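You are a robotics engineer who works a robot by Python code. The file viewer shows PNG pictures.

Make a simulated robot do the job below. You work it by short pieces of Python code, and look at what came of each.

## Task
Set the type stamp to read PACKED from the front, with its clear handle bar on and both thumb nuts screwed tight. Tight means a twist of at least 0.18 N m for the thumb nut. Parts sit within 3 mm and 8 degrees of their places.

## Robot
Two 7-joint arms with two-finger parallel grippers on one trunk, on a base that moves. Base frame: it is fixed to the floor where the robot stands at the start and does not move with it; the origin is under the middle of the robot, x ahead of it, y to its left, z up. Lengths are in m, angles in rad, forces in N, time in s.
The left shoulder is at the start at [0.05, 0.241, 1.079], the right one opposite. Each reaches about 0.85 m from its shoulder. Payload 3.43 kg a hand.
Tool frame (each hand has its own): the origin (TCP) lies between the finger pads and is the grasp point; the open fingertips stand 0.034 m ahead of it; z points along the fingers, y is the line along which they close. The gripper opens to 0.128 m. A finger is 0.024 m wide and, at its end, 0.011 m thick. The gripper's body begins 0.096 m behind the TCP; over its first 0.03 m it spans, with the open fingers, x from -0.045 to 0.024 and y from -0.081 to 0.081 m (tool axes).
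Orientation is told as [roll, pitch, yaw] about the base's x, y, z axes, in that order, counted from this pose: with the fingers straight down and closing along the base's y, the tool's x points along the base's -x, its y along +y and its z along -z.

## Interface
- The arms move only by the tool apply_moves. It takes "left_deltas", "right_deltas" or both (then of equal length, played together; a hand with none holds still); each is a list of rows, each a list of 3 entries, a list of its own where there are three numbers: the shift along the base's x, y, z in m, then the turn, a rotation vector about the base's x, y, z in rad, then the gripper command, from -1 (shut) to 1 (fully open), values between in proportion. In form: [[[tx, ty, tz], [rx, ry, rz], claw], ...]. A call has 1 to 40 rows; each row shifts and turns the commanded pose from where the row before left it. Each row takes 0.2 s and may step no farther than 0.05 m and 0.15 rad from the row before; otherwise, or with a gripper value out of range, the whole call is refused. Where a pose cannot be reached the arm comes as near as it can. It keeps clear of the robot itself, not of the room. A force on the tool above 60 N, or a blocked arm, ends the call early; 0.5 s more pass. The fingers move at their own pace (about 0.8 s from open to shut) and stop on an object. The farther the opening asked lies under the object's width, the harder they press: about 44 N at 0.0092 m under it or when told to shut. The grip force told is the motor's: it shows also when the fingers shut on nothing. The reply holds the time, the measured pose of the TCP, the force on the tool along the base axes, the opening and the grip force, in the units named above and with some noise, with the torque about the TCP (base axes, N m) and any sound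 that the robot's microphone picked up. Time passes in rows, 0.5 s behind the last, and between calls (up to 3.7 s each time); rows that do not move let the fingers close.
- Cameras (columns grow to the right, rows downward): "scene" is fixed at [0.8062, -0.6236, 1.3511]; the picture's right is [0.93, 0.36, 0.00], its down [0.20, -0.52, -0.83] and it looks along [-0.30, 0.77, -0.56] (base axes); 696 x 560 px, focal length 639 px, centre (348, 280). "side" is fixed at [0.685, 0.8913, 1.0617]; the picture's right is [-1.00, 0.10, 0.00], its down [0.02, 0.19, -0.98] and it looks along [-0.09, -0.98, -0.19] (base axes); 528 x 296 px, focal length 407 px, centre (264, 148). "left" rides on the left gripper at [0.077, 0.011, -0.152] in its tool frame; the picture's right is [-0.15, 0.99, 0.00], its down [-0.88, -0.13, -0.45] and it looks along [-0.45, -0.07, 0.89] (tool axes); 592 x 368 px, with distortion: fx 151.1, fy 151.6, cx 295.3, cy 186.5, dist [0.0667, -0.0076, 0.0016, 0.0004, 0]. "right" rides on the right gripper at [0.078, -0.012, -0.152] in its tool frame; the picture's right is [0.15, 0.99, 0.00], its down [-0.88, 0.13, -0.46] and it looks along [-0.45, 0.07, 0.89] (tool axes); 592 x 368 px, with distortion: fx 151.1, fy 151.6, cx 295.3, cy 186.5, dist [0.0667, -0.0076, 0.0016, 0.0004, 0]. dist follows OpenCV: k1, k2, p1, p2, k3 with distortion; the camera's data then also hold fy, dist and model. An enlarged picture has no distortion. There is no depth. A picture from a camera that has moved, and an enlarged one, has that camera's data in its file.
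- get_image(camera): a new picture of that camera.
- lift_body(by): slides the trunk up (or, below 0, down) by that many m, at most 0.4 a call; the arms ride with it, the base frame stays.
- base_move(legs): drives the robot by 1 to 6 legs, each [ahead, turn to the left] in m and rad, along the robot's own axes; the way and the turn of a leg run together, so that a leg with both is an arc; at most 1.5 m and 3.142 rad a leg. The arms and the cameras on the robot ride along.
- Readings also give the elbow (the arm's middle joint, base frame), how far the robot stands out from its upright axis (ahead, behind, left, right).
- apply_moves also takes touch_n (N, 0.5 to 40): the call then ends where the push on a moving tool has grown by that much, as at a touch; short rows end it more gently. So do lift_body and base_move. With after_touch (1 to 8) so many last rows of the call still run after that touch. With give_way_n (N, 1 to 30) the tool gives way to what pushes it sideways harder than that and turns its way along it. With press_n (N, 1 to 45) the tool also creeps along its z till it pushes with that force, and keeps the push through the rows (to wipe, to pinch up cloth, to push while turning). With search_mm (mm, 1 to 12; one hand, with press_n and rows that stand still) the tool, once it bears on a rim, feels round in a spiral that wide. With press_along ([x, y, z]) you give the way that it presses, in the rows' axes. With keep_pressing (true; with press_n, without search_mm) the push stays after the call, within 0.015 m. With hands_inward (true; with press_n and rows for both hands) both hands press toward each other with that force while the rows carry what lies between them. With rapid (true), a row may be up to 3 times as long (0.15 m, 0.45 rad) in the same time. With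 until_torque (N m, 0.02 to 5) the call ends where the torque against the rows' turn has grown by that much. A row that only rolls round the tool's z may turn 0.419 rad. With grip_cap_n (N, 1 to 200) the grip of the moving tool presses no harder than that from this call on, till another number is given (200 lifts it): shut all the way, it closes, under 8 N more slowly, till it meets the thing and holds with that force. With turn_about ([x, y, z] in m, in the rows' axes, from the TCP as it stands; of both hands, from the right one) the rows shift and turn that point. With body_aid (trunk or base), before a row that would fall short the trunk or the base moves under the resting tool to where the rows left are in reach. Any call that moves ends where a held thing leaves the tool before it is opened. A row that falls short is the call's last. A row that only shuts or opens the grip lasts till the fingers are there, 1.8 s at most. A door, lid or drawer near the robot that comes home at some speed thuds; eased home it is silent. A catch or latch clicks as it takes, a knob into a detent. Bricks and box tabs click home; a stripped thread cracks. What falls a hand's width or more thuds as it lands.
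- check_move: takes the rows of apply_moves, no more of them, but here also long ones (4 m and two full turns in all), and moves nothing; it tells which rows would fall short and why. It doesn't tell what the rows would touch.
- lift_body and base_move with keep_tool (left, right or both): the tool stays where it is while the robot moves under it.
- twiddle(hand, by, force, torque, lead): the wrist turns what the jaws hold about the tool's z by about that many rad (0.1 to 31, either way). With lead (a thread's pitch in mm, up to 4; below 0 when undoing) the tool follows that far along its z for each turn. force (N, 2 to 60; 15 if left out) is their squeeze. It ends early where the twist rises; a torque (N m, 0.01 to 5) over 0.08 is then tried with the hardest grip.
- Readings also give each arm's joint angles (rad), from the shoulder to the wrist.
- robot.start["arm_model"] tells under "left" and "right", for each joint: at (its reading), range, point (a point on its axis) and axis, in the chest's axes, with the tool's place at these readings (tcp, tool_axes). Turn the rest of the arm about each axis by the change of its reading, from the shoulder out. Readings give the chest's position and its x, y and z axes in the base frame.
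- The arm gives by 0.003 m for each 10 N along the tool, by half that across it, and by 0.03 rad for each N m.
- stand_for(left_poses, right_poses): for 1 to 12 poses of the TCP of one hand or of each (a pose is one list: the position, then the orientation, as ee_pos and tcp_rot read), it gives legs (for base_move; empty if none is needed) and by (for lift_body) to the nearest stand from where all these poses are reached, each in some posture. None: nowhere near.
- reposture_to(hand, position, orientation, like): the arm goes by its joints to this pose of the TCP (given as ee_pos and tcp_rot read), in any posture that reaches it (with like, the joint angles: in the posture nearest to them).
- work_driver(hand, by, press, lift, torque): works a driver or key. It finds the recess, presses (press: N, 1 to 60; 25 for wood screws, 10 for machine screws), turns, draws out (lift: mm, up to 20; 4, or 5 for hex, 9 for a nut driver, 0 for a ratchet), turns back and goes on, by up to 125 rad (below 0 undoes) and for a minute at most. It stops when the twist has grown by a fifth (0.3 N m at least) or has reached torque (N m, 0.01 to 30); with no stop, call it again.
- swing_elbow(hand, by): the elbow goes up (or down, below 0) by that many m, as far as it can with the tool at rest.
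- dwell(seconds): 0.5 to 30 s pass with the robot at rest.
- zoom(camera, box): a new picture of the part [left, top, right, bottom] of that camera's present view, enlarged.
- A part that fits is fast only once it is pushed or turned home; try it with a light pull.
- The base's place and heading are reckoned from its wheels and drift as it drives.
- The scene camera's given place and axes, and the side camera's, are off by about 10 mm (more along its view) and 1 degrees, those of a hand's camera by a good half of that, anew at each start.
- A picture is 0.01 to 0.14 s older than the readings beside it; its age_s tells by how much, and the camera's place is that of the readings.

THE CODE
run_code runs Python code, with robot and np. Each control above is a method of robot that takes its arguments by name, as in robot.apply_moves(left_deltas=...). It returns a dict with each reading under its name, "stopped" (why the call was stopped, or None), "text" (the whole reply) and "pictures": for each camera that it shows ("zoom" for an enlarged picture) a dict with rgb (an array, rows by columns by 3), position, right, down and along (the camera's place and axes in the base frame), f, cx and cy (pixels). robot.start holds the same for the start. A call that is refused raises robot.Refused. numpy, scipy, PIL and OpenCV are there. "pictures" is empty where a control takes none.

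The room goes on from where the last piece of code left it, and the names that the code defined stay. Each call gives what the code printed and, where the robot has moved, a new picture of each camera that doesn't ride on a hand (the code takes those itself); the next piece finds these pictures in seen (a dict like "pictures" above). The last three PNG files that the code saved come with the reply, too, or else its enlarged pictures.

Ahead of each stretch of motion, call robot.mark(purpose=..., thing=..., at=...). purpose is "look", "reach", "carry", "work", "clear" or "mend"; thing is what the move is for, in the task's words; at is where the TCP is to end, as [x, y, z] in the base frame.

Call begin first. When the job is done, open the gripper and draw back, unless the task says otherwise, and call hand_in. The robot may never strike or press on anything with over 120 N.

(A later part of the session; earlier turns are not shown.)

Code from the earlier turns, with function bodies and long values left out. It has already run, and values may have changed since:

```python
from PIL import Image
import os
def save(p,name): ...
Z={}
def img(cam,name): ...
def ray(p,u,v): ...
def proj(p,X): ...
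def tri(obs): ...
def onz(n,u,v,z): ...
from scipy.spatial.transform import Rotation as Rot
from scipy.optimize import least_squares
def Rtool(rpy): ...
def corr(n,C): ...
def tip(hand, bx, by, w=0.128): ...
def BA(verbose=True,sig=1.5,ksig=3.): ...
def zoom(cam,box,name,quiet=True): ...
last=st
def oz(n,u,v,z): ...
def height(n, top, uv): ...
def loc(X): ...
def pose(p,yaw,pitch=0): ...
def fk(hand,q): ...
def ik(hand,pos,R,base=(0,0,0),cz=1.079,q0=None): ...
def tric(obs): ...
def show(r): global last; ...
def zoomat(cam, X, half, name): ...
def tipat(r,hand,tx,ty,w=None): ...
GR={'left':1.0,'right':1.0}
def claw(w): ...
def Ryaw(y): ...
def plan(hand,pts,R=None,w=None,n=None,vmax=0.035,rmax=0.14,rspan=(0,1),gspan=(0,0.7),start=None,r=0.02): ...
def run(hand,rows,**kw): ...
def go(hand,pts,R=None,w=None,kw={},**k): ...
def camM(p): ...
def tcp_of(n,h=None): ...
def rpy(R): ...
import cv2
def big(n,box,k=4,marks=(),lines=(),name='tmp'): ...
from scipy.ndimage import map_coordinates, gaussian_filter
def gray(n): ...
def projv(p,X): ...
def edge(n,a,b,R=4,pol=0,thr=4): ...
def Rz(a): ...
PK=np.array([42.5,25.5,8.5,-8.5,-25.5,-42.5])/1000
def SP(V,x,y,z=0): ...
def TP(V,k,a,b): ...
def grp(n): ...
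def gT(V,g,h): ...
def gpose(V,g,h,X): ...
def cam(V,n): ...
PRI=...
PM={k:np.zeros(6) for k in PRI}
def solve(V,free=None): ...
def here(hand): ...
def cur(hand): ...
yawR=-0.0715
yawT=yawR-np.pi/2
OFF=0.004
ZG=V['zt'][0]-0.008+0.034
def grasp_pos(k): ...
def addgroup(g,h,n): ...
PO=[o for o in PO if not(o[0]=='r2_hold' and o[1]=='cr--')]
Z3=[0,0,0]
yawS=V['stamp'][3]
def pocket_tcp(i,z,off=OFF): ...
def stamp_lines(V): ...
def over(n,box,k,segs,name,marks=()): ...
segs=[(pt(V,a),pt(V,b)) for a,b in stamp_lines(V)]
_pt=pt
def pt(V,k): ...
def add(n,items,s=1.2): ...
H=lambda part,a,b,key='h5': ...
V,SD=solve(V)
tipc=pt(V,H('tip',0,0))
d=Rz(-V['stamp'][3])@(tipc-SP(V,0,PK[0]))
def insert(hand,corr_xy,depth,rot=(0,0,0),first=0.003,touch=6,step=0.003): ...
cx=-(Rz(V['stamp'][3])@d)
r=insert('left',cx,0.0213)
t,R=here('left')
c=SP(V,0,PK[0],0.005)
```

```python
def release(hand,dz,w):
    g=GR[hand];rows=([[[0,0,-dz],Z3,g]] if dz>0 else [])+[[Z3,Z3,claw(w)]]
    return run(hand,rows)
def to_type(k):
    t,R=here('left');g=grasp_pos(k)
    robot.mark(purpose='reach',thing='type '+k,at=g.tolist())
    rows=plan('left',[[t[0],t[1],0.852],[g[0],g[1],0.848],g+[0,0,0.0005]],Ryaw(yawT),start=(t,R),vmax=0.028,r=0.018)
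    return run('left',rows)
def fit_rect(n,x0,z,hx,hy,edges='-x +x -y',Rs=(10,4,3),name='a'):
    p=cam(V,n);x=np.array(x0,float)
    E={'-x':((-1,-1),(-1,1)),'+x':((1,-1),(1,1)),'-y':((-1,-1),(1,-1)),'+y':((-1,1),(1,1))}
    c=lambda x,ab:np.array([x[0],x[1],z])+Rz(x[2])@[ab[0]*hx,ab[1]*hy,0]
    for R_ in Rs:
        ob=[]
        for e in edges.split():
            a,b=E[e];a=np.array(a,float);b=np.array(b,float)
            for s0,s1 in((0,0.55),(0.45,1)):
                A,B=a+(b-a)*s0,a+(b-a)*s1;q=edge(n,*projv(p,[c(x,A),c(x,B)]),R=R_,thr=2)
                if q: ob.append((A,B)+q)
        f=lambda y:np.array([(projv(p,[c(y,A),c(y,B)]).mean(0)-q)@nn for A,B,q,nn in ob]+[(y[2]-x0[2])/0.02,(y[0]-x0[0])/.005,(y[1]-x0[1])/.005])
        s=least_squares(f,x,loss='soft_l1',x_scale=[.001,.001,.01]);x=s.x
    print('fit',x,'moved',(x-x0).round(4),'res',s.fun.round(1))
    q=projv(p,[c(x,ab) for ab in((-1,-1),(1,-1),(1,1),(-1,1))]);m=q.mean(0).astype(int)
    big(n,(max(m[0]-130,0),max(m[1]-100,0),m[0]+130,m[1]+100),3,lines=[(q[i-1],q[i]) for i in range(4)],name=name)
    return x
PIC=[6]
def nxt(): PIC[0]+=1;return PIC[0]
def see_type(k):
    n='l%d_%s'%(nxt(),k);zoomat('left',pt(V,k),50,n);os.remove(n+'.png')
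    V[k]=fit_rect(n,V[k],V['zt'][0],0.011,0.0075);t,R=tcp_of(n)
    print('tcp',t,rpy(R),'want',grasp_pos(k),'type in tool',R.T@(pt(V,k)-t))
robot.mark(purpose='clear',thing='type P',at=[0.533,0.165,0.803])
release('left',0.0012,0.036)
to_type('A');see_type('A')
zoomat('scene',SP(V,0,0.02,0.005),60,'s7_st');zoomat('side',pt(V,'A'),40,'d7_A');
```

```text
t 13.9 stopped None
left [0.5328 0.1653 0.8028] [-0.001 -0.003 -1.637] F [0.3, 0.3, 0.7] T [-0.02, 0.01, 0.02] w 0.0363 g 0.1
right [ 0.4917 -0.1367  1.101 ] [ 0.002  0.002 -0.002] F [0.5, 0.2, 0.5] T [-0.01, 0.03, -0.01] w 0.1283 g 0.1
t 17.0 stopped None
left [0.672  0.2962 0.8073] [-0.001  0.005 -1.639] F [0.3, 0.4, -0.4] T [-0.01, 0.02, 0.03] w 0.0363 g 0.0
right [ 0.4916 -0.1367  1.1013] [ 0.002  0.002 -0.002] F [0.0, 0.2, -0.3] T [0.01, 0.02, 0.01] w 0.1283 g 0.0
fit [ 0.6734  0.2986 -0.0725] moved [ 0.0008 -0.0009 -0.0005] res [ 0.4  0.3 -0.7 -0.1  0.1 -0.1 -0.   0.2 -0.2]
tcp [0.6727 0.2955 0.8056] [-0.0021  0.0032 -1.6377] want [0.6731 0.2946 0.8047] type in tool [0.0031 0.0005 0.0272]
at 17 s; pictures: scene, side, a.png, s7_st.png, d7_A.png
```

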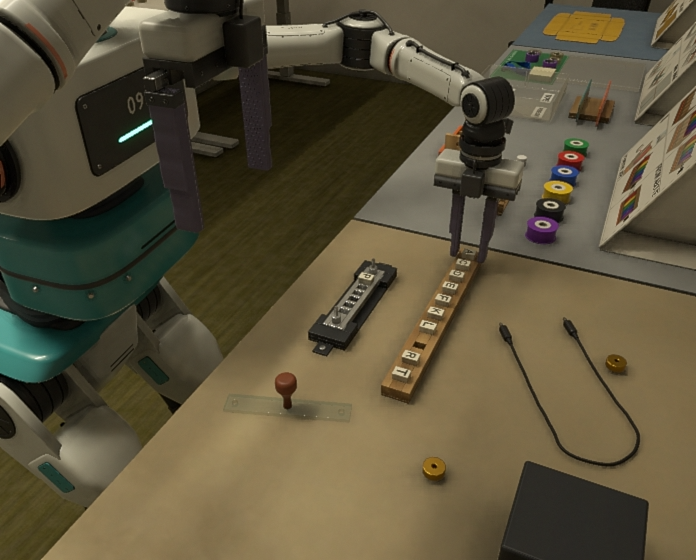

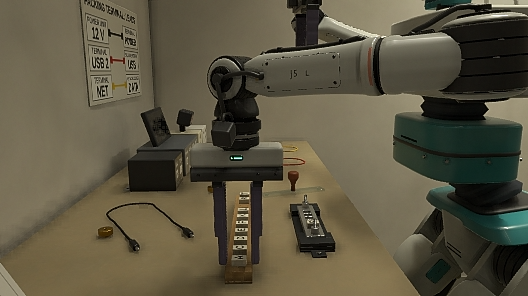

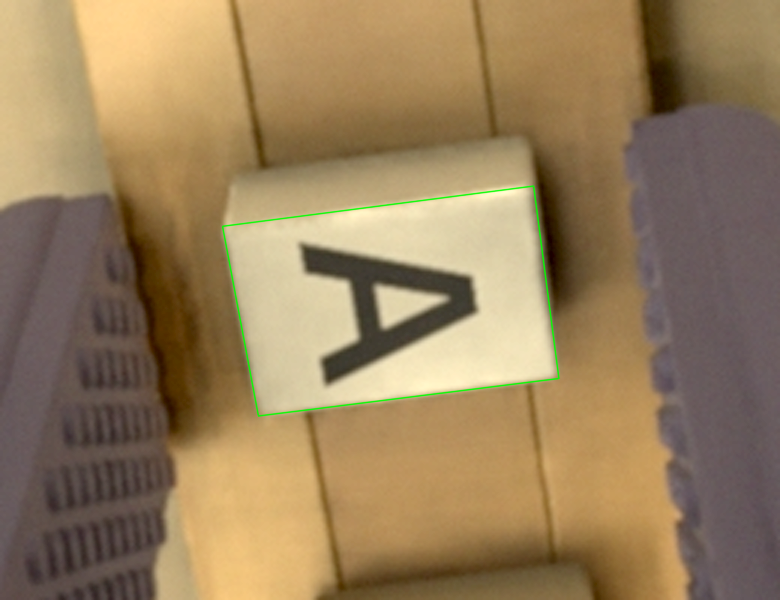

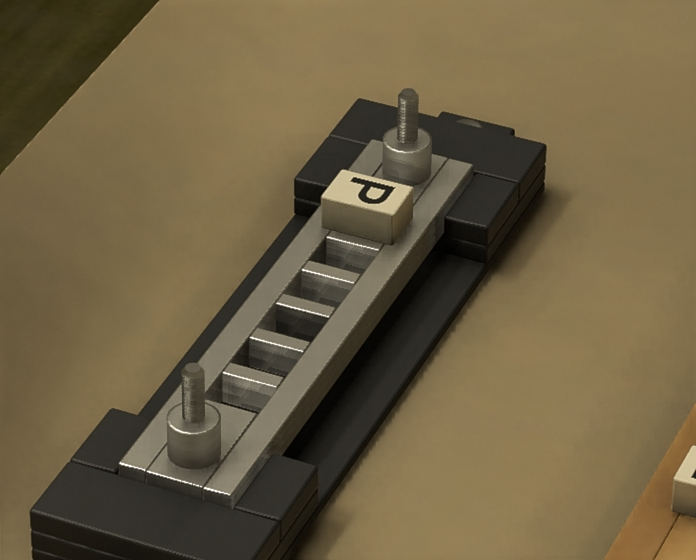

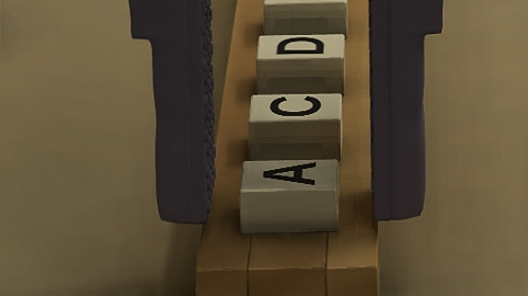

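```python
PLACED=[0]
def hit(o,X,c,R,h):
    a=R.T@(o-c);d=R.T@(X-o)
    with np.errstate(divide='ignore',invalid='ignore'):
        t1=(-h-a)/d;t2=(h-a)/d
    lo=np.minimum(t1,t2).max();hi=np.maximum(t1,t2).min();return lo<hi and lo<0.999 and hi>0
def fit_stamp(n,boxes,name='a',extra=()):
    p=cam(V,n);x=V['stamp'].copy();o=p['position']
    S=[]
    for a in(1,-1):
        S+=[((a*.016,y),(a*.016,y+0.012)) for y in np.arange(-.080,.070,0.0123)]
    for i in range(6):
        if i in PLACED: continue
        px,py=V['pock'];S+=[((-px,PK[i]+py),(px,PK[i]+py)),((-px,PK[i]-py),(px,PK[i]-py))]
    if 0 in PLACED: S+=[((-.016,.0816),(-.008,.0816)),((-.008,.0816),(.008,.0816)),((.008,.0816),(.016,.0816))]
    Rs=Rz(x[3]);B=list(boxes)+[(SP(V,0,PK[i],0.005),Rs,np.array([.0118,.0083,.005])) for i in PLACED]+[(SP(V,0,s*.07,0.0055),Rs,np.array([.007,.007,.0055])) for s in(1,-1)]+[(SP(V,0,s*.07,0.014),Rs,np.array([.0035,.0035,.014])) for s in(1,-1)]
    c=lambda x,q:x[:3]+Rz(x[3])@[q[0],q[1],0]
    S=[s for s in S if not any(hit(o,c(x,np.array(s[0])*u+np.array(s[1])*(1-u)),*b) for b in B for u in(0.15,0.5,0.85))]
    for R_ in(5,3,2.5):
        ob=[]
        for a,b in S:
            q=edge(n,*projv(p,[c(x,a),c(x,b)]),R=R_,thr=5)
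            if q: ob.append((a,b)+q)
        full=lambda y:np.array([y[0],y[1],x[2],y[2]])
        f=lambda y:np.array([(projv(p,[c(full(y),a),c(full(y),b)]).mean(0)-q)@nn for a,b,q,nn in ob]+[(y[2]-V['stamp'][3])/0.003,(y[0]-V['stamp'][0])/.001,(y[1]-V['stamp'][1])/.001])
        s=least_squares(f,x[[0,1,3]],loss='soft_l1',x_scale=[.001,.001,.01]);x=full(s.x)
    print('stamp fit moved',(x-V['stamp']).round(4),'res',s.fun.round(1))
    h,w=Z[n]['rgb'].shape[:2]
    big(n,(w//2-150,0,w//2+150,h),3,lines=[tuple(projv(p,[c(x,a),c(x,b)])) for a,b,_,_ in ob]+[tuple(projv(p,e)) for e in extra],name=name)
    return x
HELD={}
def grab(k):
    t,R=here('left');d=grasp_pos(k)-t;rv=Rot.from_matrix(Ryaw(V[k][2]*0.5+yawR*0.5-np.pi/2)@R.T).as_rotvec()
    run('left',[[d.tolist(),rv.tolist(),-1.0]]+[[Z3,Z3,-1.0]])
    t,R=here('left');HELD['rel']=R.T@(pt(V,k)-t);print('held',HELD['rel'])
def carry(k,i):
    t,R=here('left');tg=pocket_tcp(i,V['stamp'][2]+0.010+HELD['rel'][2]+0.0185,HELD['rel'][0])
    robot.mark(purpose='carry',thing='type '+k,at=(tg-[0,0,0.0185]).tolist())
    rows=plan('left',[t+[0,0,0.045],[tg[0],tg[1],0.848],tg],Ryaw(V['stamp'][3]-np.pi/2),start=(t,R),vmax=0.026,r=0.018)
    return run('left',rows)
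def see_hover(k,i):
    n='l%d_%s'%(nxt(),k);zoomat('left',SP(V,0,PK[i]+0.008,0.005),66,n);os.remove(n+'.png')
    t,R=tcp_of(n);p=cam(V,n);rel=HELD['rel'].copy();rel[1]=0
    hp=lambda rel,a,b,dz=0:t+R@(rel+[a*0.0075,b*0.011,dz])
    for R_ in(8,3):
        q=edge(n,*projv(p,[hp(rel,-1,-.8),hp(rel,-1,.8)]),R=R_,thr=2);q2=edge(n,*projv(p,[hp(rel,1,-.8,.01),hp(rel,1,.8,.01)]),R=R_,thr=2)
        ds=[]
        for qq,a,dz in((q,-1,0),(q2,1,.01)):
            if qq:
                e0=(proj(p,hp(rel,a,0,dz))-qq[0])@qq[1];e1=(proj(p,hp(rel+[.001,0,0],a,0,dz))-qq[0])@qq[1];ds.append(-e0/(e1-e0)*.001)
        print('held edge shifts',np.round(ds,4))
        if ds and (len(ds)==1 or abs(ds[0]-ds[1])<0.0008): rel[0]+=np.mean(ds)
    boxes=[(t+R@[0,s*0.021,-0.02],R,np.array([.013,.0115,.055])) for s in(1,-1)]+[(t+R@(rel+[0,0,.005]),R,np.array([.0085,.012,.006])),(t+R@(rel+[0,0,.016]),R,np.array([.007,.0085,.008]))]
    ex=[(hp(rel,-1,-1),hp(rel,-1,1)),(hp(rel,1,-1),hp(rel,1,1)),(hp(rel,1,-1,.01),hp(rel,1,1,.01))]
    x=fit_stamp(n,boxes,extra=ex)
    tipc=t+R@(rel+[0,0,0.023]);pk=x[:3]+Rz(x[3])@[0,PK[i],0];d=tipc-pk
    rv=Rot.from_matrix(Ryaw(x[3]-np.pi/2)@R.T).as_rotvec()
    print('rel',rel,'tip - pocket mm',(d*1000).round(2),'rot err',rv)
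    return d,rv
robot.mark(purpose='reach',thing='type A',at=grasp_pos('A').tolist())
grab('A');carry('A',1);d,rv=see_hover('A',1)
c=SP(V,0,PK[1],0.008);zoomat('scene',c,45,'s8_A');zoomat('side',c,36,'d8_A');
```

```text
t 18.3 stopped None
left [0.6715 0.2945 0.8055] [-0.001  0.005 -1.648] F [-0.5, -0.4, 0.7] T [-0.01, 0.0, -0.01] w 0.0209 g 17.5
right [ 0.4916 -0.1367  1.1012] [ 0.002  0.002 -0.002] F [-0.1, 0.4, -0.1] T [0.02, 0.01, -0.03] w 0.1283 g 0.0
held [0.0028 0.0003 0.0261]
t 21.6 stopped None
left [0.5318 0.1489 0.8246] [ 0.005  0.003 -1.641] F [0.6, -0.6, 0.3] T [0.01, 0.03, 0.04] w 0.0211 g 17.1
right [ 0.4916 -0.1367  1.1012] [ 0.002  0.002 -0.002] F [0.0, -0.5, -0.6] T [-0.01, -0.01, 0.02] w 0.1283 g 0.1
held edge shifts [-0.0004  0.0013]
held edge shifts [-0.0004]
stamp fit moved [-0.     -0.0007  0.     -0.0002] res [ 1.4  0.2  1.6 -0.5 -0.9  0.  -0.1 -0.  -0.7]
rel [0.0023 0.     0.0261] tip - pocket mm [ 1.19 -1.47  6.43] rot err [-0.0002  0.004  -0.0012]
at 22 s; pictures: scene, side, a.png, s8_A.png, d8_A.png
```

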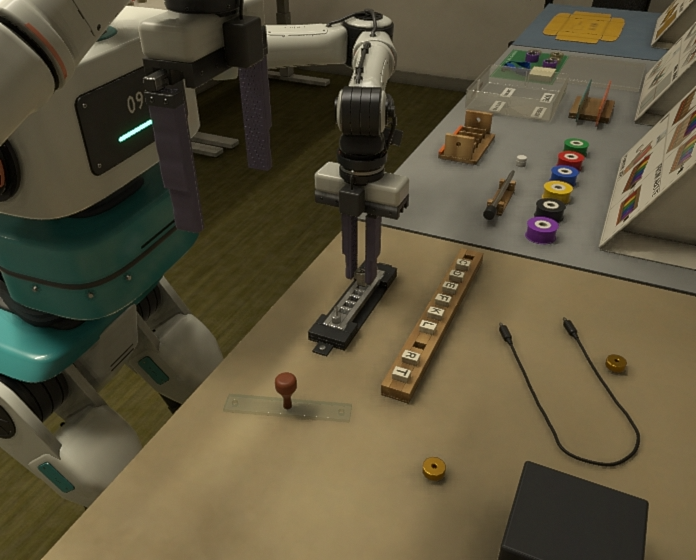

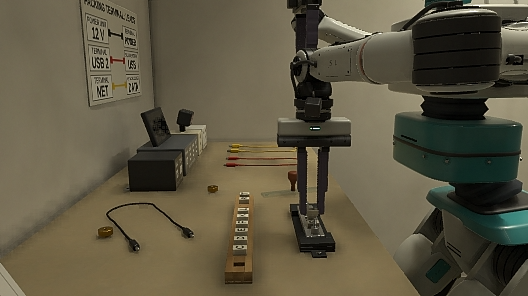

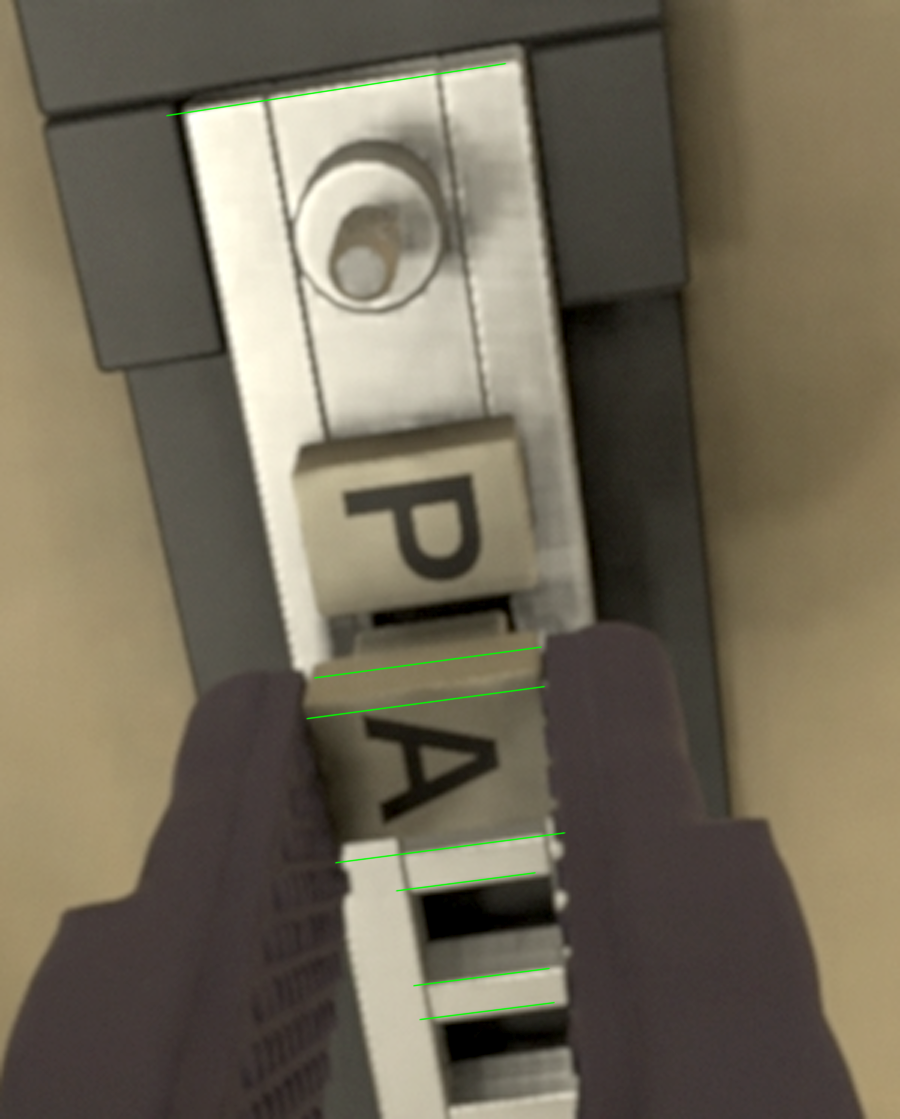

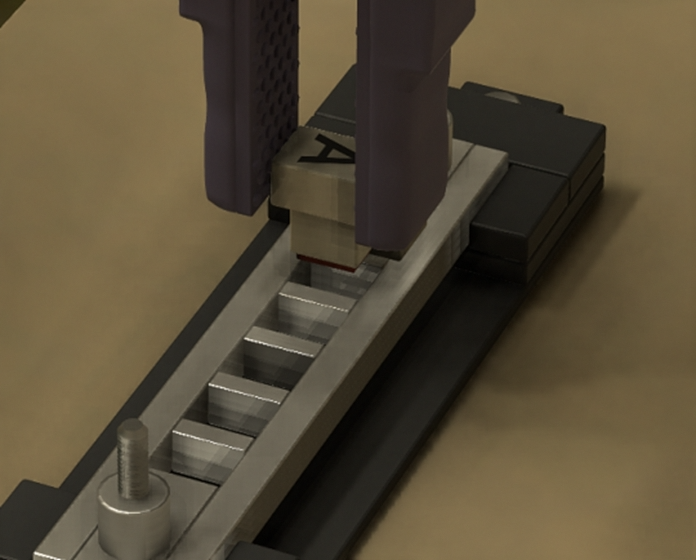

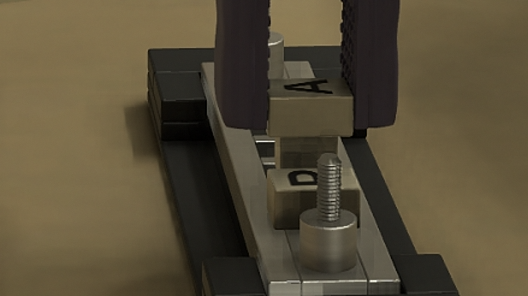

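```python
def red_centroid(n,uv,rad=60):
    im=np.asarray(Z[n]['rgb']).astype(float);r,g,b=im[...,0],im[...,1],im[...,2]
    w=np.clip((r-1.55*g)/(r+10)-0.08,0,1)*(r>25);yy,xx=np.mgrid[:im.shape[0],:im.shape[1]]
    w=(w>0.02)*(np.hypot(xx-uv[0],yy-uv[1])<rad)
    return np.array([(w*xx).sum()/w.sum()+.5,(w*yy).sum()/w.sum()+.5]),int(w.sum())
def glyph(n,p,c,R):
    """centroid of the dark letter on the plane through c with axes R[:,0],R[:,1]; returns the 3D point"""
    for it in range(3):
        a,b=np.meshgrid(np.arange(-.0088,.0088,.0001),np.arange(-.0063,.0063,.0001));X=c+a[...,None]*R[:,0]+b[...,None]*R[:,1]
        uv=projv(p,X.reshape(-1,3));g=map_coordinates(gray(n),[uv[:,1]-.5,uv[:,0]-.5],order=1).reshape(a.shape)
        bg=gaussian_filter(cv2.morphologyEx(g,cv2.MORPH_CLOSE,np.ones((41,41))),5);m=(g/bg<0.68).astype(np.uint8)
        nl,lab,stt,cen=cv2.connectedComponentsWithStats(m);j=1+np.argmax(stt[1:,4]);ys,xs=np.where(lab==j)
        ca=(a[0,xs.min()]+a[0,xs.max()])/2;cb=(b[ys.min(),0]+b[ys.max(),0])/2
        cg=c+a[lab==j].mean()*R[:,0]+b[lab==j].mean()*R[:,1];c=c+ca*R[:,0]+cb*R[:,1]
    return cg,c,stt[j,2:4]*0.1
def cam_on_stamp(n,boxes):
    p=cam(V,n);o=p['position'].copy();S=[]
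    for a in(1,-1): S+=[((a*.0157,y),(a*.0157,y+0.012),(-a,0)) for y in np.arange(-.080,.070,0.0123)]
    px,py=V['pock']
    for i in range(6):
        if i not in PLACED: S+=[((-px,PK[i]+py),(px,PK[i]+py),(0,1)),((-px,PK[i]-py),(px,PK[i]-py),(0,-1))]
    S+=[((-.016,.0813),(-.008,.0813),(0,-1)),((-.008,.0813),(.008,.0813),(0,-1)),((.008,.0813),(.016,.0813),(0,-1))]
    Rs=Rz(V['stamp'][3]);B=list(boxes)+[(SP(V,0,PK[i],0.005),Rs,np.array([.0118,.0083,.005])) for i in PLACED]+[(SP(V,0,s*.07,0.0055),Rs,np.array([.007,.007,.0055])) for s in(1,-1)]+[(SP(V,0,s*.07,0.014),Rs,np.array([.0035,.0035,.014])) for s in(1,-1)]
    S=[(SP(V,*a),SP(V,*b),Rs@[q[0],q[1],0]) for a,b,q in S];S=[s for s in S if not any(hit(o,s[0]*u+s[1]*(1-u),*b) for b in B for u in(0.15,0.5,0.85))]
    def mv(d): q=dict(p);q['position']=o+d;return q
    Xs=np.array([a*u+b*(1-u) for a,b,q in S for u in(.25,.5,.75)]);Ns=np.array([q for a,b,q in S for u in range(3)]);g=gray(n)
    def samp(q,X): uv=projv(q,X);return map_coordinates(g,[uv[:,1]-.5,uv[:,0]-.5],order=1,mode='nearest')
    best=max(((np.clip(samp(mv(np.array([a,b,0])),Xs+Ns*.0005)-samp(mv(np.array([a,b,0])),Xs-Ns*.0005),-60,60).sum(),a,b) for a in np.arange(-.003,.0031,.00025) for b in np.arange(-.003,.0031,.00025)))
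    d=np.array([best[1],best[2],0])
    for R_ in(3,2.5):
        ob=[]
        for a,b,q in S:
            A,Bq=projv(mv(d),[a,b]);tt=(Bq-A);nn=np.array([tt[1],-tt[0]]);pol=np.sign((proj(mv(d),a+q*.001)-A)@nn);e=edge(n,A,Bq,R=R_,pol=pol,thr=5)
            if e: ob.append((a,b)+e)
        s=least_squares(lambda d:np.r_[[(projv(mv(d),[a,b]).mean(0)-q)@nn for a,b,q,nn in ob],d/[.002,.002,.0007]],d,loss='soft_l1',x_scale=.001);d=s.x
    print('camera shift mm',(d*1000).round(2),'res',s.fun.round(1))
    return mv(d),d,[(a,b) for a,b,_,_ in ob]
# calibrate the red strip on P's picture
hP=V['h5'];uvr,cnt=red_centroid('s5_P',proj(cam(V,'s5_P'),pt(V,H('tip',0,-1))));o,dd=ray(cam(V,'s5_P'),*uvr);Rh=Rz(hP[3])
ol=Rh.T@(o-hP[:3]);dl=Rh.T@dd;RED=ol+dl*(-0.0048-ol[1])/dl[1];print('red',RED,cnt)
GL={}
def learn_glyph(n,k):
    Rk=Rz(V[k][2]);cg,cb,sz=glyph(n,cam(V,n),pt(V,k),Rk);GL[k]=Rk.T@(cg-pt(V,k));print('glyph',k,GL[k],'box centre',Rk.T@(cb-pt(V,k)),sz)
learn_glyph('l7_A','A');learn_glyph('l3_P','P')
def see_hover(k,i,n=None,ns=None):
    if n is None:
        j=nxt();n='l%d_%s'%(j,k);ns='s%d_%s'%(j,k);zoomat('left',SP(V,0,PK[i]+0.008,0.005),66,n);zoomat('scene',SP(V,0,PK[i],0.008),45,ns);os.remove(n+'.png');os.remove(ns+'.png')
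    t,R=tcp_of(n);rel=np.array([OFF,0,0.026])
    boxes=[(t+R@[0,s*0.021,-0.02],R,np.array([.013,.0115,.055])) for s in(1,-1)]+[(t+R@(rel+[0,0,.005]),R,np.array([.0095,.012,.006])),(t+R@(rel+[0,0,.016]),R,np.array([.008,.0085,.008]))]
    p,dc,segs=cam_on_stamp(n,boxes);t=t+dc;Rk=np.c_[R[:,1],R[:,0],-R[:,2]]
    cg,_,sz=glyph(n,p,t+R@rel,Rk);ps=cam(V,ns);uvr,cnt=red_centroid(ns,proj(ps,t+R@rel+Rk@RED))
    uvg=proj(p,cg)
    s=least_squares(lambda c:np.r_[proj(p,c+Rk@GL[k])-uvg,proj(ps,c+Rk@RED)-uvr],t+R@rel,x_scale=.001);c=s.x
    tipc=c+Rk@[0,0,-0.023];d=tipc-SP(V,0,PK[i]);rv=Rot.from_matrix(Ryaw(V['stamp'][3]-np.pi/2)@R.T).as_rotvec()
    print('glyph size',sz,'red',cnt,'res',s.fun.round(1),'held in tool',R.T@(c-t));print('tip - pocket mm',(d*1000).round(2),'rot err',rv)
    def box(z,hx,hy): q=[c+Rk@[a*hx,b*hy,z] for a,b in((-1,-1),(1,-1),(1,1),(-1,1))];return [(q[j-1],q[j]) for j in range(4)]
    ex=box(0,.011,.0075)+box(-.0228,.0075,.0055)
    h,w=Z[n]['rgb'].shape[:2];big(n,(w//2-130,0,w//2+130,h),2,lines=[tuple(projv(p,e)) for e in segs+ex],name='a')
    big(ns,(200,80,500,453),2,lines=[tuple(projv(ps,e)) for e in ex+[(pt(V,a),pt(V,b)) for a,b in stamp_lines(V)[4+4*i:]]],name='b')
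    Image.fromarray(np.hstack([np.array(Image.open('a.png')),np.array(Image.open('b.png'))])).save('ab.png');os.remove('a.png');os.remove('b.png')
    return d,rv
d,rv=see_hover('A',1,'l8_A','s8_A')
```

```text
red [ 0.0002 -0.0048 -0.0236] 216
glyph A [-0.0004 -0.0002  0.    ] box centre [ 0.     -0.0002  0.    ] [11.8 11.1]
glyph P [0.001  0.0005 0.    ] box centre [-0.0002 -0.0004  0.    ] [12.8 10.4]
camera shift mm [-1.78  0.33 -1.48] res [ 1.3  0.9 -0.  -0.2 -0.3 -0.2 -0.3 -0.3  0.8 -0.7  0.7 -0.2 -0.6  0.3 -0.9  0.2 -2.1]
glyph size [11.9 11. ] red 209 res [ 1.2 -0.6 -1.  -0.2] held in tool [0.0046 0.0004 0.0249]
tip - pocket mm [-0.11  0.32  6.19] rot err [-0.0002  0.004  -0.0011]
at 22 s; pictures: ab.png
```

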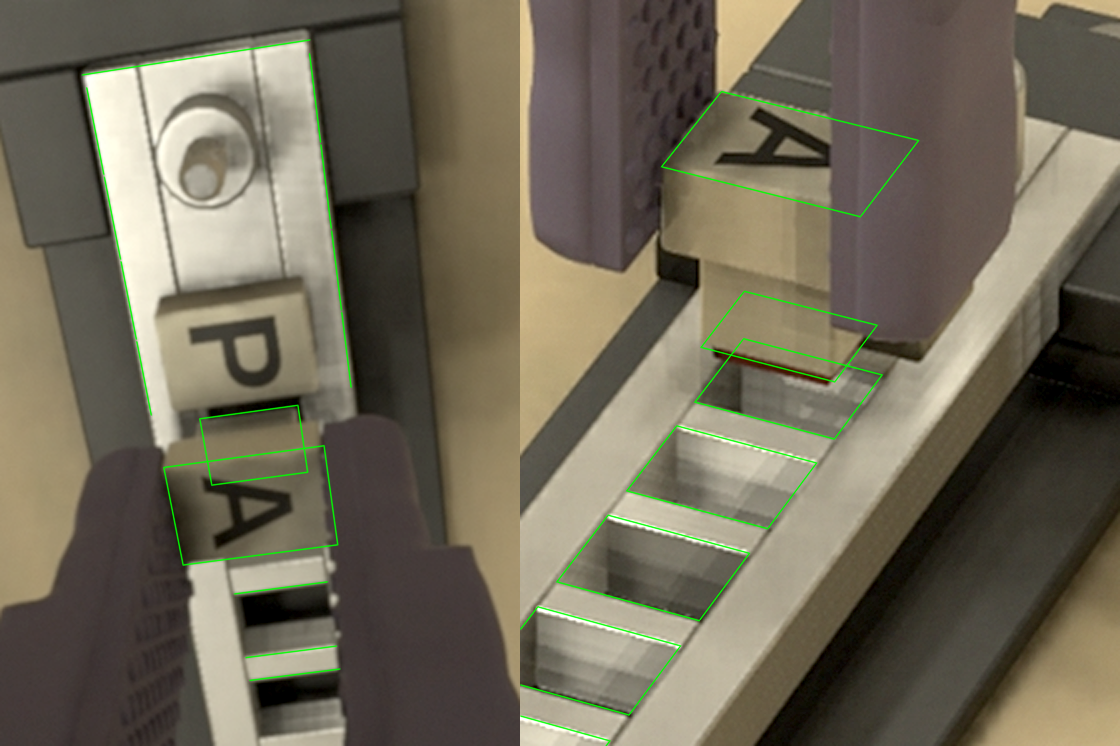

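```python
def put(k,i,d,rv):
    r=insert('left',-d[:2],d[2]+0.013+0.0006,rot=rv*0.5,first=0.002)
    t,R=here('left');print(t,rpy(R))
    zoomat('scene',SP(V,0,PK[i],0.005),45,'s_put');return r
r=put('A',1,d,rv)
```

```text
t 23.2 stopped None
left [0.5313 0.1477 0.8058] [ 0.005  0.004 -1.641] F [-0.7, 1.0, 4.1] T [0.04, 0.06, -0.01] w 0.0211 g 16.9
right [ 0.4914 -0.1367  1.1014] [ 0.002  0.002 -0.002] F [-0.9, 0.3, 0.0] T [-0.03, 0.02, 0.02] w 0.1283 g 0.1
[0.5312 0.1492 0.8042] [ 0.0057  0.0022 -1.6392]
at 23 s; pictures: scene, side, s_put.png
```

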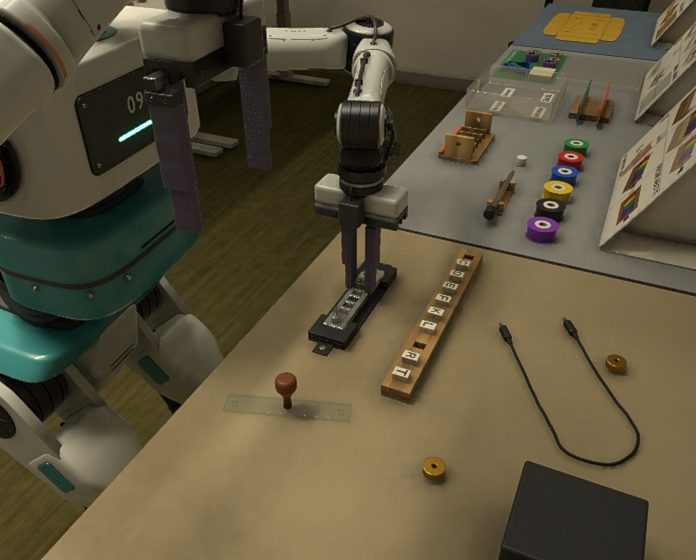

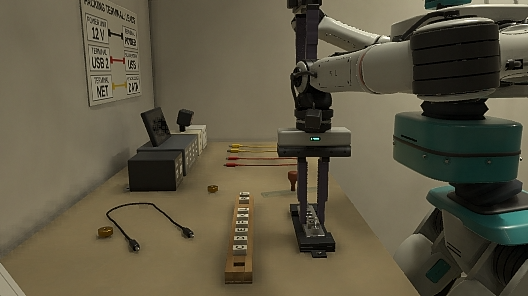

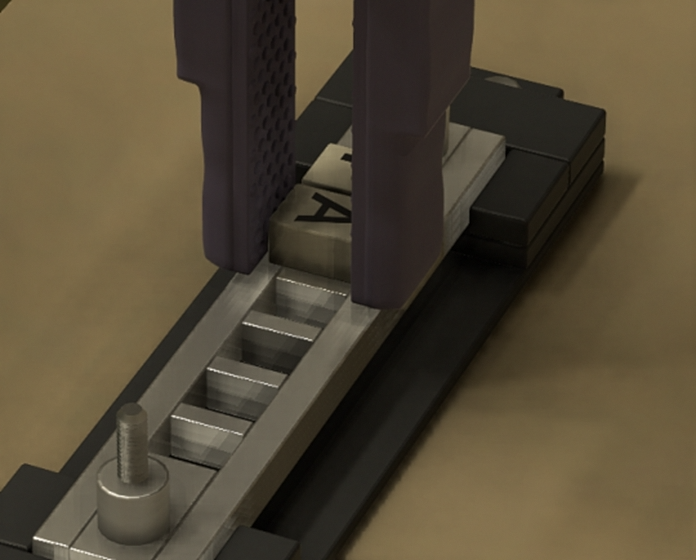

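```python
def here(hand):
    t,R=tcp_of(robot.get_image(camera=hand)['pictures'][hand],hand)
    t2=np.array(last[hand+'_ee_pos']);R2=Rtool(last[hand+'_tcp_rot'])
    if np.linalg.norm(t-t2)<0.004:
        t=0.6*t+0.4*t2;R=Rot.from_rotvec(0.4*Rot.from_matrix(R2@R.T).as_rotvec()).as_matrix()@R
    return t,R
def see_type(k):
    n='l%d_%s'%(nxt(),k);zoomat('left',pt(V,k),50,n);os.remove(n+'.png')
    V[k]=fit_rect(n,V[k],V['zt'][0],0.011,0.0075);t,R=tcp_of(n);learn_glyph(n,k)
    HELD['d']=grasp_pos(k)-t;HELD['d'][2]=ZG-here('left')[0][2];HELD['rv']=Rot.from_matrix(Ryaw(V[k][2]*0.5+yawR*0.5-np.pi/2)@R.T).as_rotvec()
    print('tcp',t,rpy(R),'corr',HELD['d'],HELD['rv'],'type in tool',R.T@(pt(V,k)-t))
def grab(k):
    d=HELD['d']*(np.abs(HELD['d'])>0.0005);rv=HELD['rv']*(np.abs(HELD['rv'])>0.006)
    rows=[[d.tolist(),rv.tolist(),-1.0]] if np.any(d) or np.any(rv) else []
    run('left',rows+[[Z3,Z3,-1.0]]);HELD['rel']=np.array([OFF,0,0.0258])
def next_type(prev,i,k):
    PLACED.append(i);robot.mark(purpose='clear',thing='type '+prev,at=list(last['left_ee_pos']))
    release('left',0,0.036);to_type(k);see_type(k)
    zoomat('scene',SP(V,0,0.0,0.005),60,'s_st')
next_type('A',1,'C')
```

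```text
t 24.4 stopped None
left [0.5313 0.1478 0.8058] [ 0.005  0.004 -1.641] F [0.4, 0.2, 0.0] T [-0.01, 0.01, 0.0] w 0.0362 g 0.1
right [ 0.4916 -0.1367  1.1013] [ 0.002  0.002 -0.002] F [0.1, 0.0, -0.3] T [0.0, 0.03, 0.03] w 0.1283 g 0.0
t 27.3 stopped None
left [0.6691 0.2598 0.8045] [-0.002  0.    -1.639] F [-0.3, 0.5, 0.4] T [-0.01, -0.01, 0.01] w 0.0362 g 0.1
right [ 0.4916 -0.1367  1.1013] [ 0.002  0.002 -0.002] F [-0.4, 0.4, 0.3] T [0.01, 0.0, 0.03] w 0.1283 g 0.0
fit [ 0.6709  0.2627 -0.0754] moved [ 0.001  -0.0006 -0.0034] res [ 0.3  0.2 -1.1  0.3  0.2 -0.1 -0.2  0.2 -0.1]
glyph C [-0.      0.0004  0.    ] box centre [ 0.     -0.0003  0.    ] [12.1 11.1]
tcp [0.6691 0.2588 0.8026] [-0.002  -0.0028 -1.6405] corr [ 0.0016 -0.0001  0.0013] [ 0.0026 -0.0022 -0.0037] type in tool [0.0041 0.0016 0.0243]
at 27 s; pictures: scene, side, a.png, s_st.png
```

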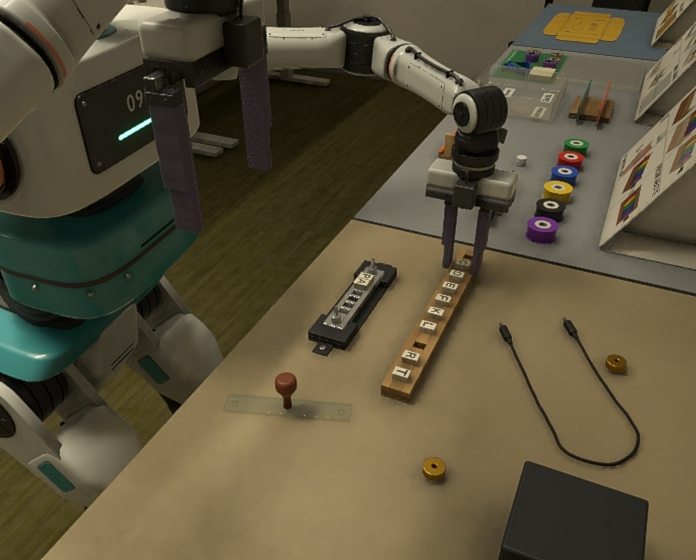

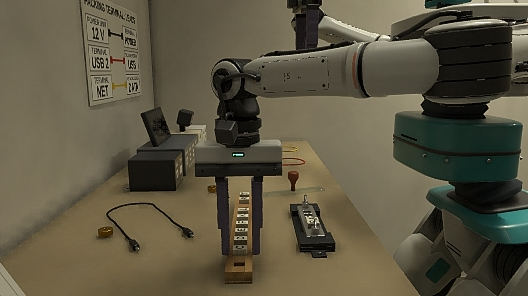

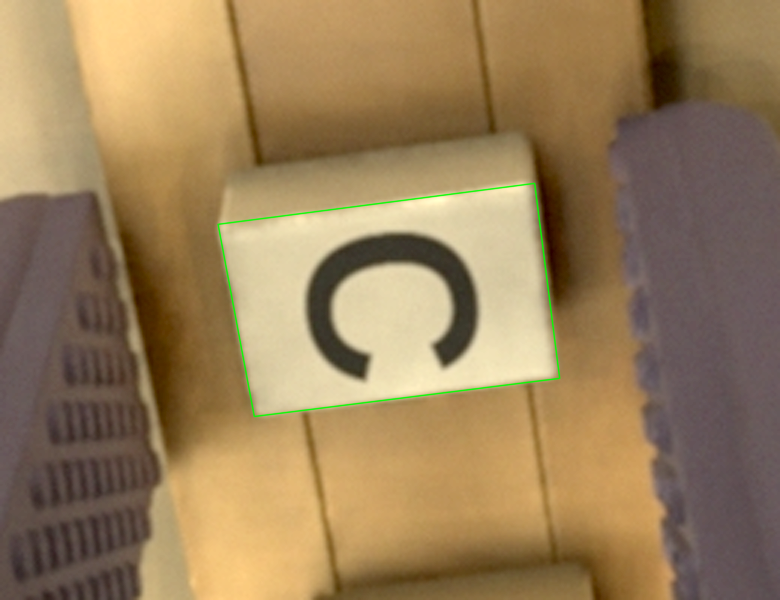

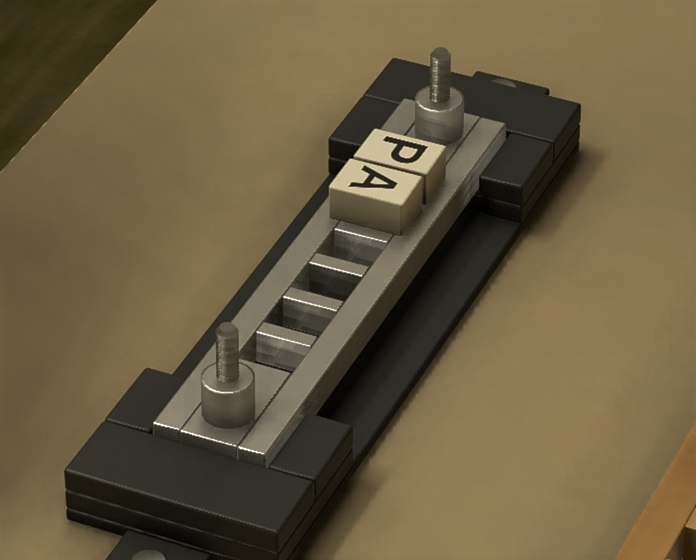

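```python
grab('C');carry('C',2);d,rv=see_hover('C',2)
```

```text
t 28.7 stopped None
left [0.6694 0.2596 0.806 ] [-0.002  0.    -1.639] F [-0.8, -0.2, -0.6] T [0.04, 0.0, 0.02] w 0.0214 g 16.2
right [ 0.4916 -0.1367  1.1012] [ 0.002  0.002 -0.002] F [0.4, 0.4, 0.0] T [0.02, 0.0, -0.02] w 0.1283 g 0.1
t 31.7 stopped None
left [0.5292 0.1304 0.8222] [-0.002  0.002 -1.639] F [-0.7, 0.3, 0.5] T [0.01, -0.02, 0.01] w 0.0213 g 17.0
right [ 0.4916 -0.1367  1.1013] [ 0.002  0.002 -0.002] F [0.9, -0.3, 0.3] T [-0.04, -0.03, 0.02] w 0.1283 g 0.1
camera shift mm [-1.31  0.96 -0.57] res [ 1.5  1.   0.4 -0.2 -0.2 -0.3 -0.5 -0.7  0.4 -0.9  0.4 -0.7  0.5 -0.8]
glyph size [12.2 11. ] red 2 res [ 9.  -4.4 -7.1 -1.7] held in tool [0.0057 0.0026 0.0264]
tip - pocket mm [1.57 0.7  2.75] rot err [ 0.0023 -0.002   0.0006]
at 32 s; pictures: scene, side, ab.png
```

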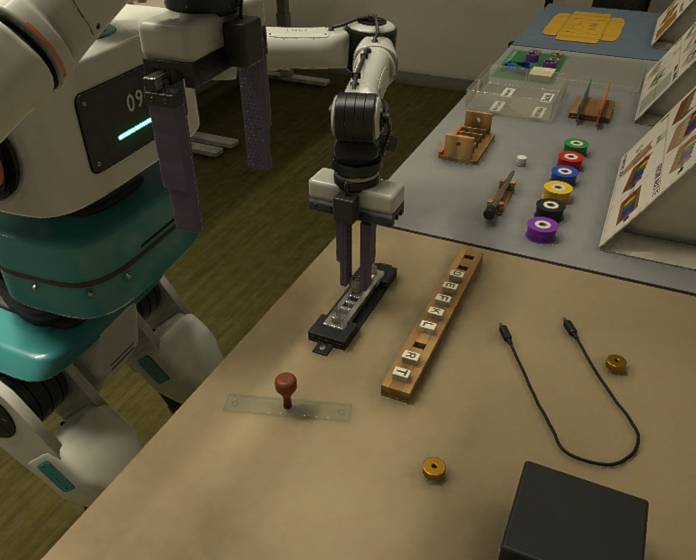

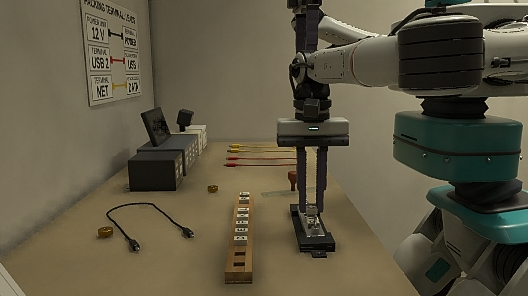

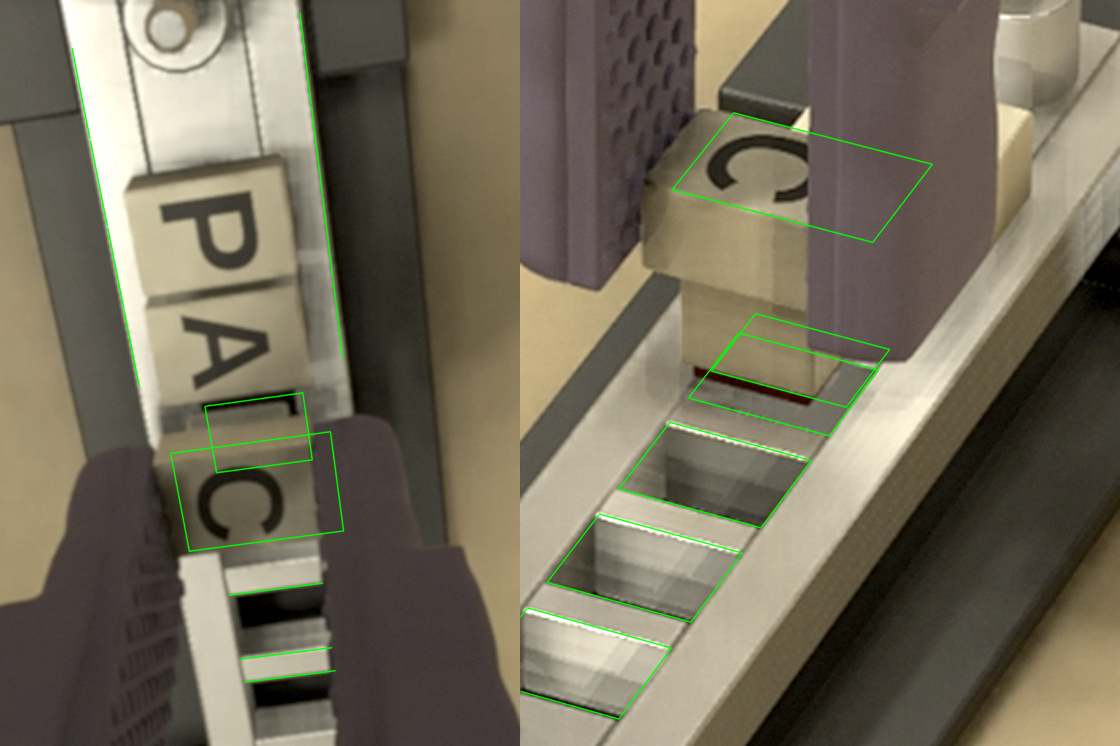

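```python
def red_centroid(n,uv,rad=60):
    im=gaussian_filter(np.asarray(Z[n]['rgb']).astype(float),(0.8,0.8,0));r,g,b=im[...,0],im[...,1],im[...,2]
    yy,xx=np.mgrid[:im.shape[0],:im.shape[1]];q=(r-g)/(r+g+6)*(np.hypot(xx-uv[0],yy-uv[1])<rad)
    top=np.sort(q.ravel())[-60];m=(q>max(0.17,0.5*(top+0.08))).astype(np.uint8)
    nl,lab,stt,cen=cv2.connectedComponentsWithStats(m);j=1+np.argmax(stt[1:,4])
    return cen[j]+.5,stt[j].tolist()
uvr,cnt=red_centroid('s5_P',proj(cam(V,'s5_P'),pt(V,H('tip',0,-1))));o,dd=ray(cam(V,'s5_P'),*uvr)
ol=Rh.T@(o-hP[:3]);dl=Rh.T@dd;RED=ol+dl*(-0.0048-ol[1])/dl[1];print('red',RED,cnt)
j=PIC[0];d,rv=see_hover('C',2,'l%d_C'%j,'s%d_C'%j)
```

```text
red [ 0.0002 -0.0048 -0.0236] [288, 246, 57, 17, 207]
camera shift mm [-1.31  0.96 -0.57] res [ 1.5  1.   0.4 -0.2 -0.2 -0.3 -0.5 -0.7  0.4 -0.9  0.4 -0.7  0.5 -0.8]
glyph size [12.2 11. ] red [288, 264, 57, 18, 179] res [-0.6  0.3  0.5  0.1] held in tool [ 0.0048 -0.0002  0.0261]
tip - pocket mm [-1.3   0.01  3.09] rot err [ 0.0023 -0.002   0.0006]
at 32 s; pictures: ab.png
```

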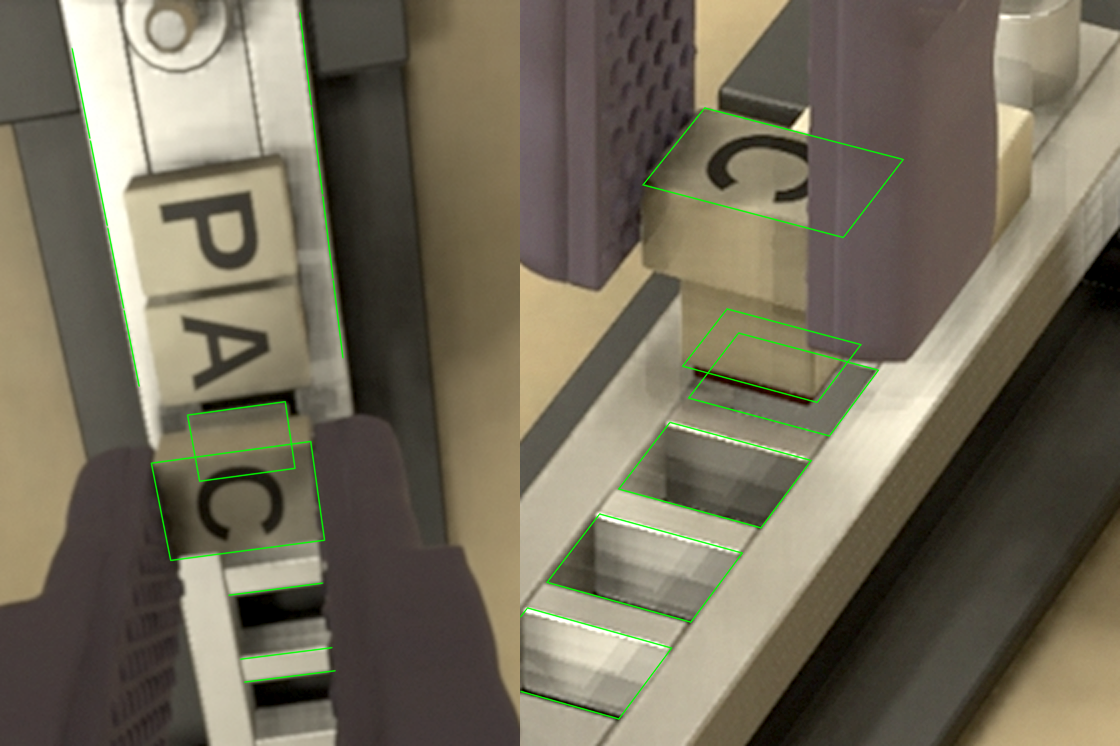

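```python
def put(k,i,d,rv):
    r=insert('left',-d[:2],d[2]+0.013+0.0006,rot=rv*0.5,first=float(np.clip(d[2]-0.004,0.0003,0.003)))
    t,R=here('left');print(t,rpy(R))
    zoomat('scene',SP(V,0,PK[i],0.005),45,'s_put');return r
r=put('C',2,d,rv)
```

```text
t 33.5 stopped None
left [0.5316 0.131  0.8064] [-0.002  0.    -1.639] F [0.0, 0.0, 2.3] T [0.0, 0.01, 0.01] w 0.0213 g 17.1
right [ 0.4916 -0.1367  1.1013] [ 0.002  0.002 -0.002] F [0.3, -0.2, 0.4] T [-0.04, 0.02, 0.03] w 0.1283 g 0.0
[0.5315 0.1307 0.8061] [-0.0017 -0.0019 -1.6401]
at 34 s; pictures: scene, side, s_put.png
```

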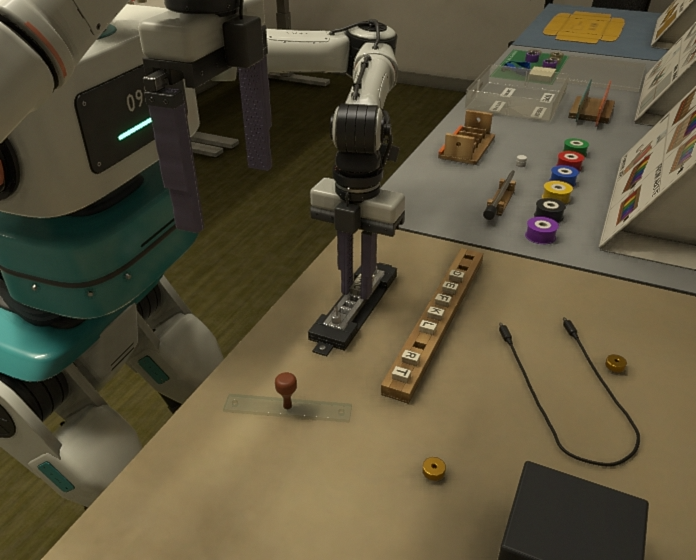

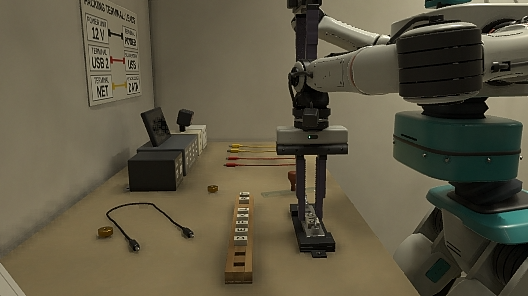

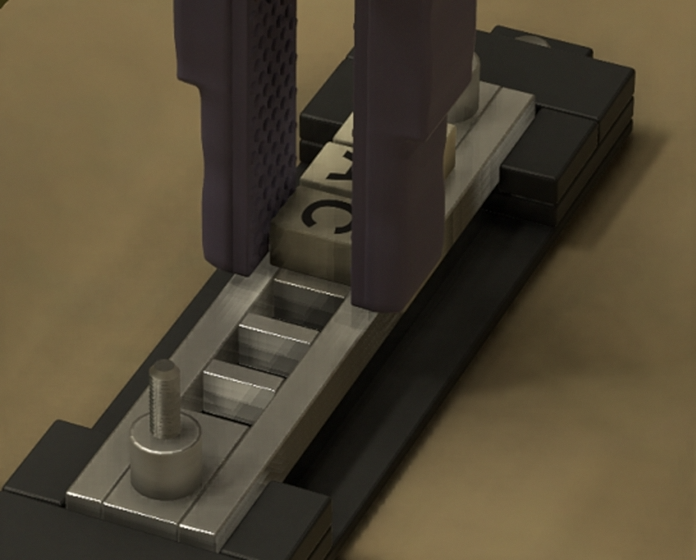

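```python
for k in 'KED': V[k][0]+=0.0006
next_type('C',2,'K')
```

```text
t 34.3 stopped None
left [0.5316 0.1309 0.8063] [-0.002  0.    -1.639] F [-0.1, 0.8, 0.7] T [-0.01, -0.03, -0.02] w 0.0362 g 0.0
right [ 0.4916 -0.1367  1.1012] [ 0.002  0.002 -0.002] F [-0.2, -0.1, 0.5] T [0.01, 0.0, 0.02] w 0.1283 g 0.0
t 36.8 stopped None
left [0.6581 0.1165 0.8061] [-0.002  0.002 -1.641] F [-0.2, 0.2, -0.4] T [-0.04, -0.01, 0.03] w 0.0362 g 0.1
right [ 0.4916 -0.1367  1.1012] [ 0.002  0.002 -0.002] F [-0.4, -0.6, -0.5] T [-0.01, 0.0, -0.04] w 0.1283 g 0.0
fit [ 0.6607  0.1182 -0.0757] moved [ 0.0005 -0.0014 -0.0037] res [-0.  -0.3 -0.5  1.1  0.2 -0.1 -0.2  0.1 -0.3]
glyph K [-0.      0.0008  0.    ] box centre [ 0.     -0.0004  0.    ] [11.9 10.8]
tcp [0.6601 0.1153 0.8055] [-0.0031 -0.0022 -1.6413] corr [ 0.0004 -0.0012 -0.001 ] [ 0.002  -0.0032 -0.0031] type in tool [0.0029 0.0006 0.0272]
at 37 s; pictures: scene, side, a.png, s_st.png
```

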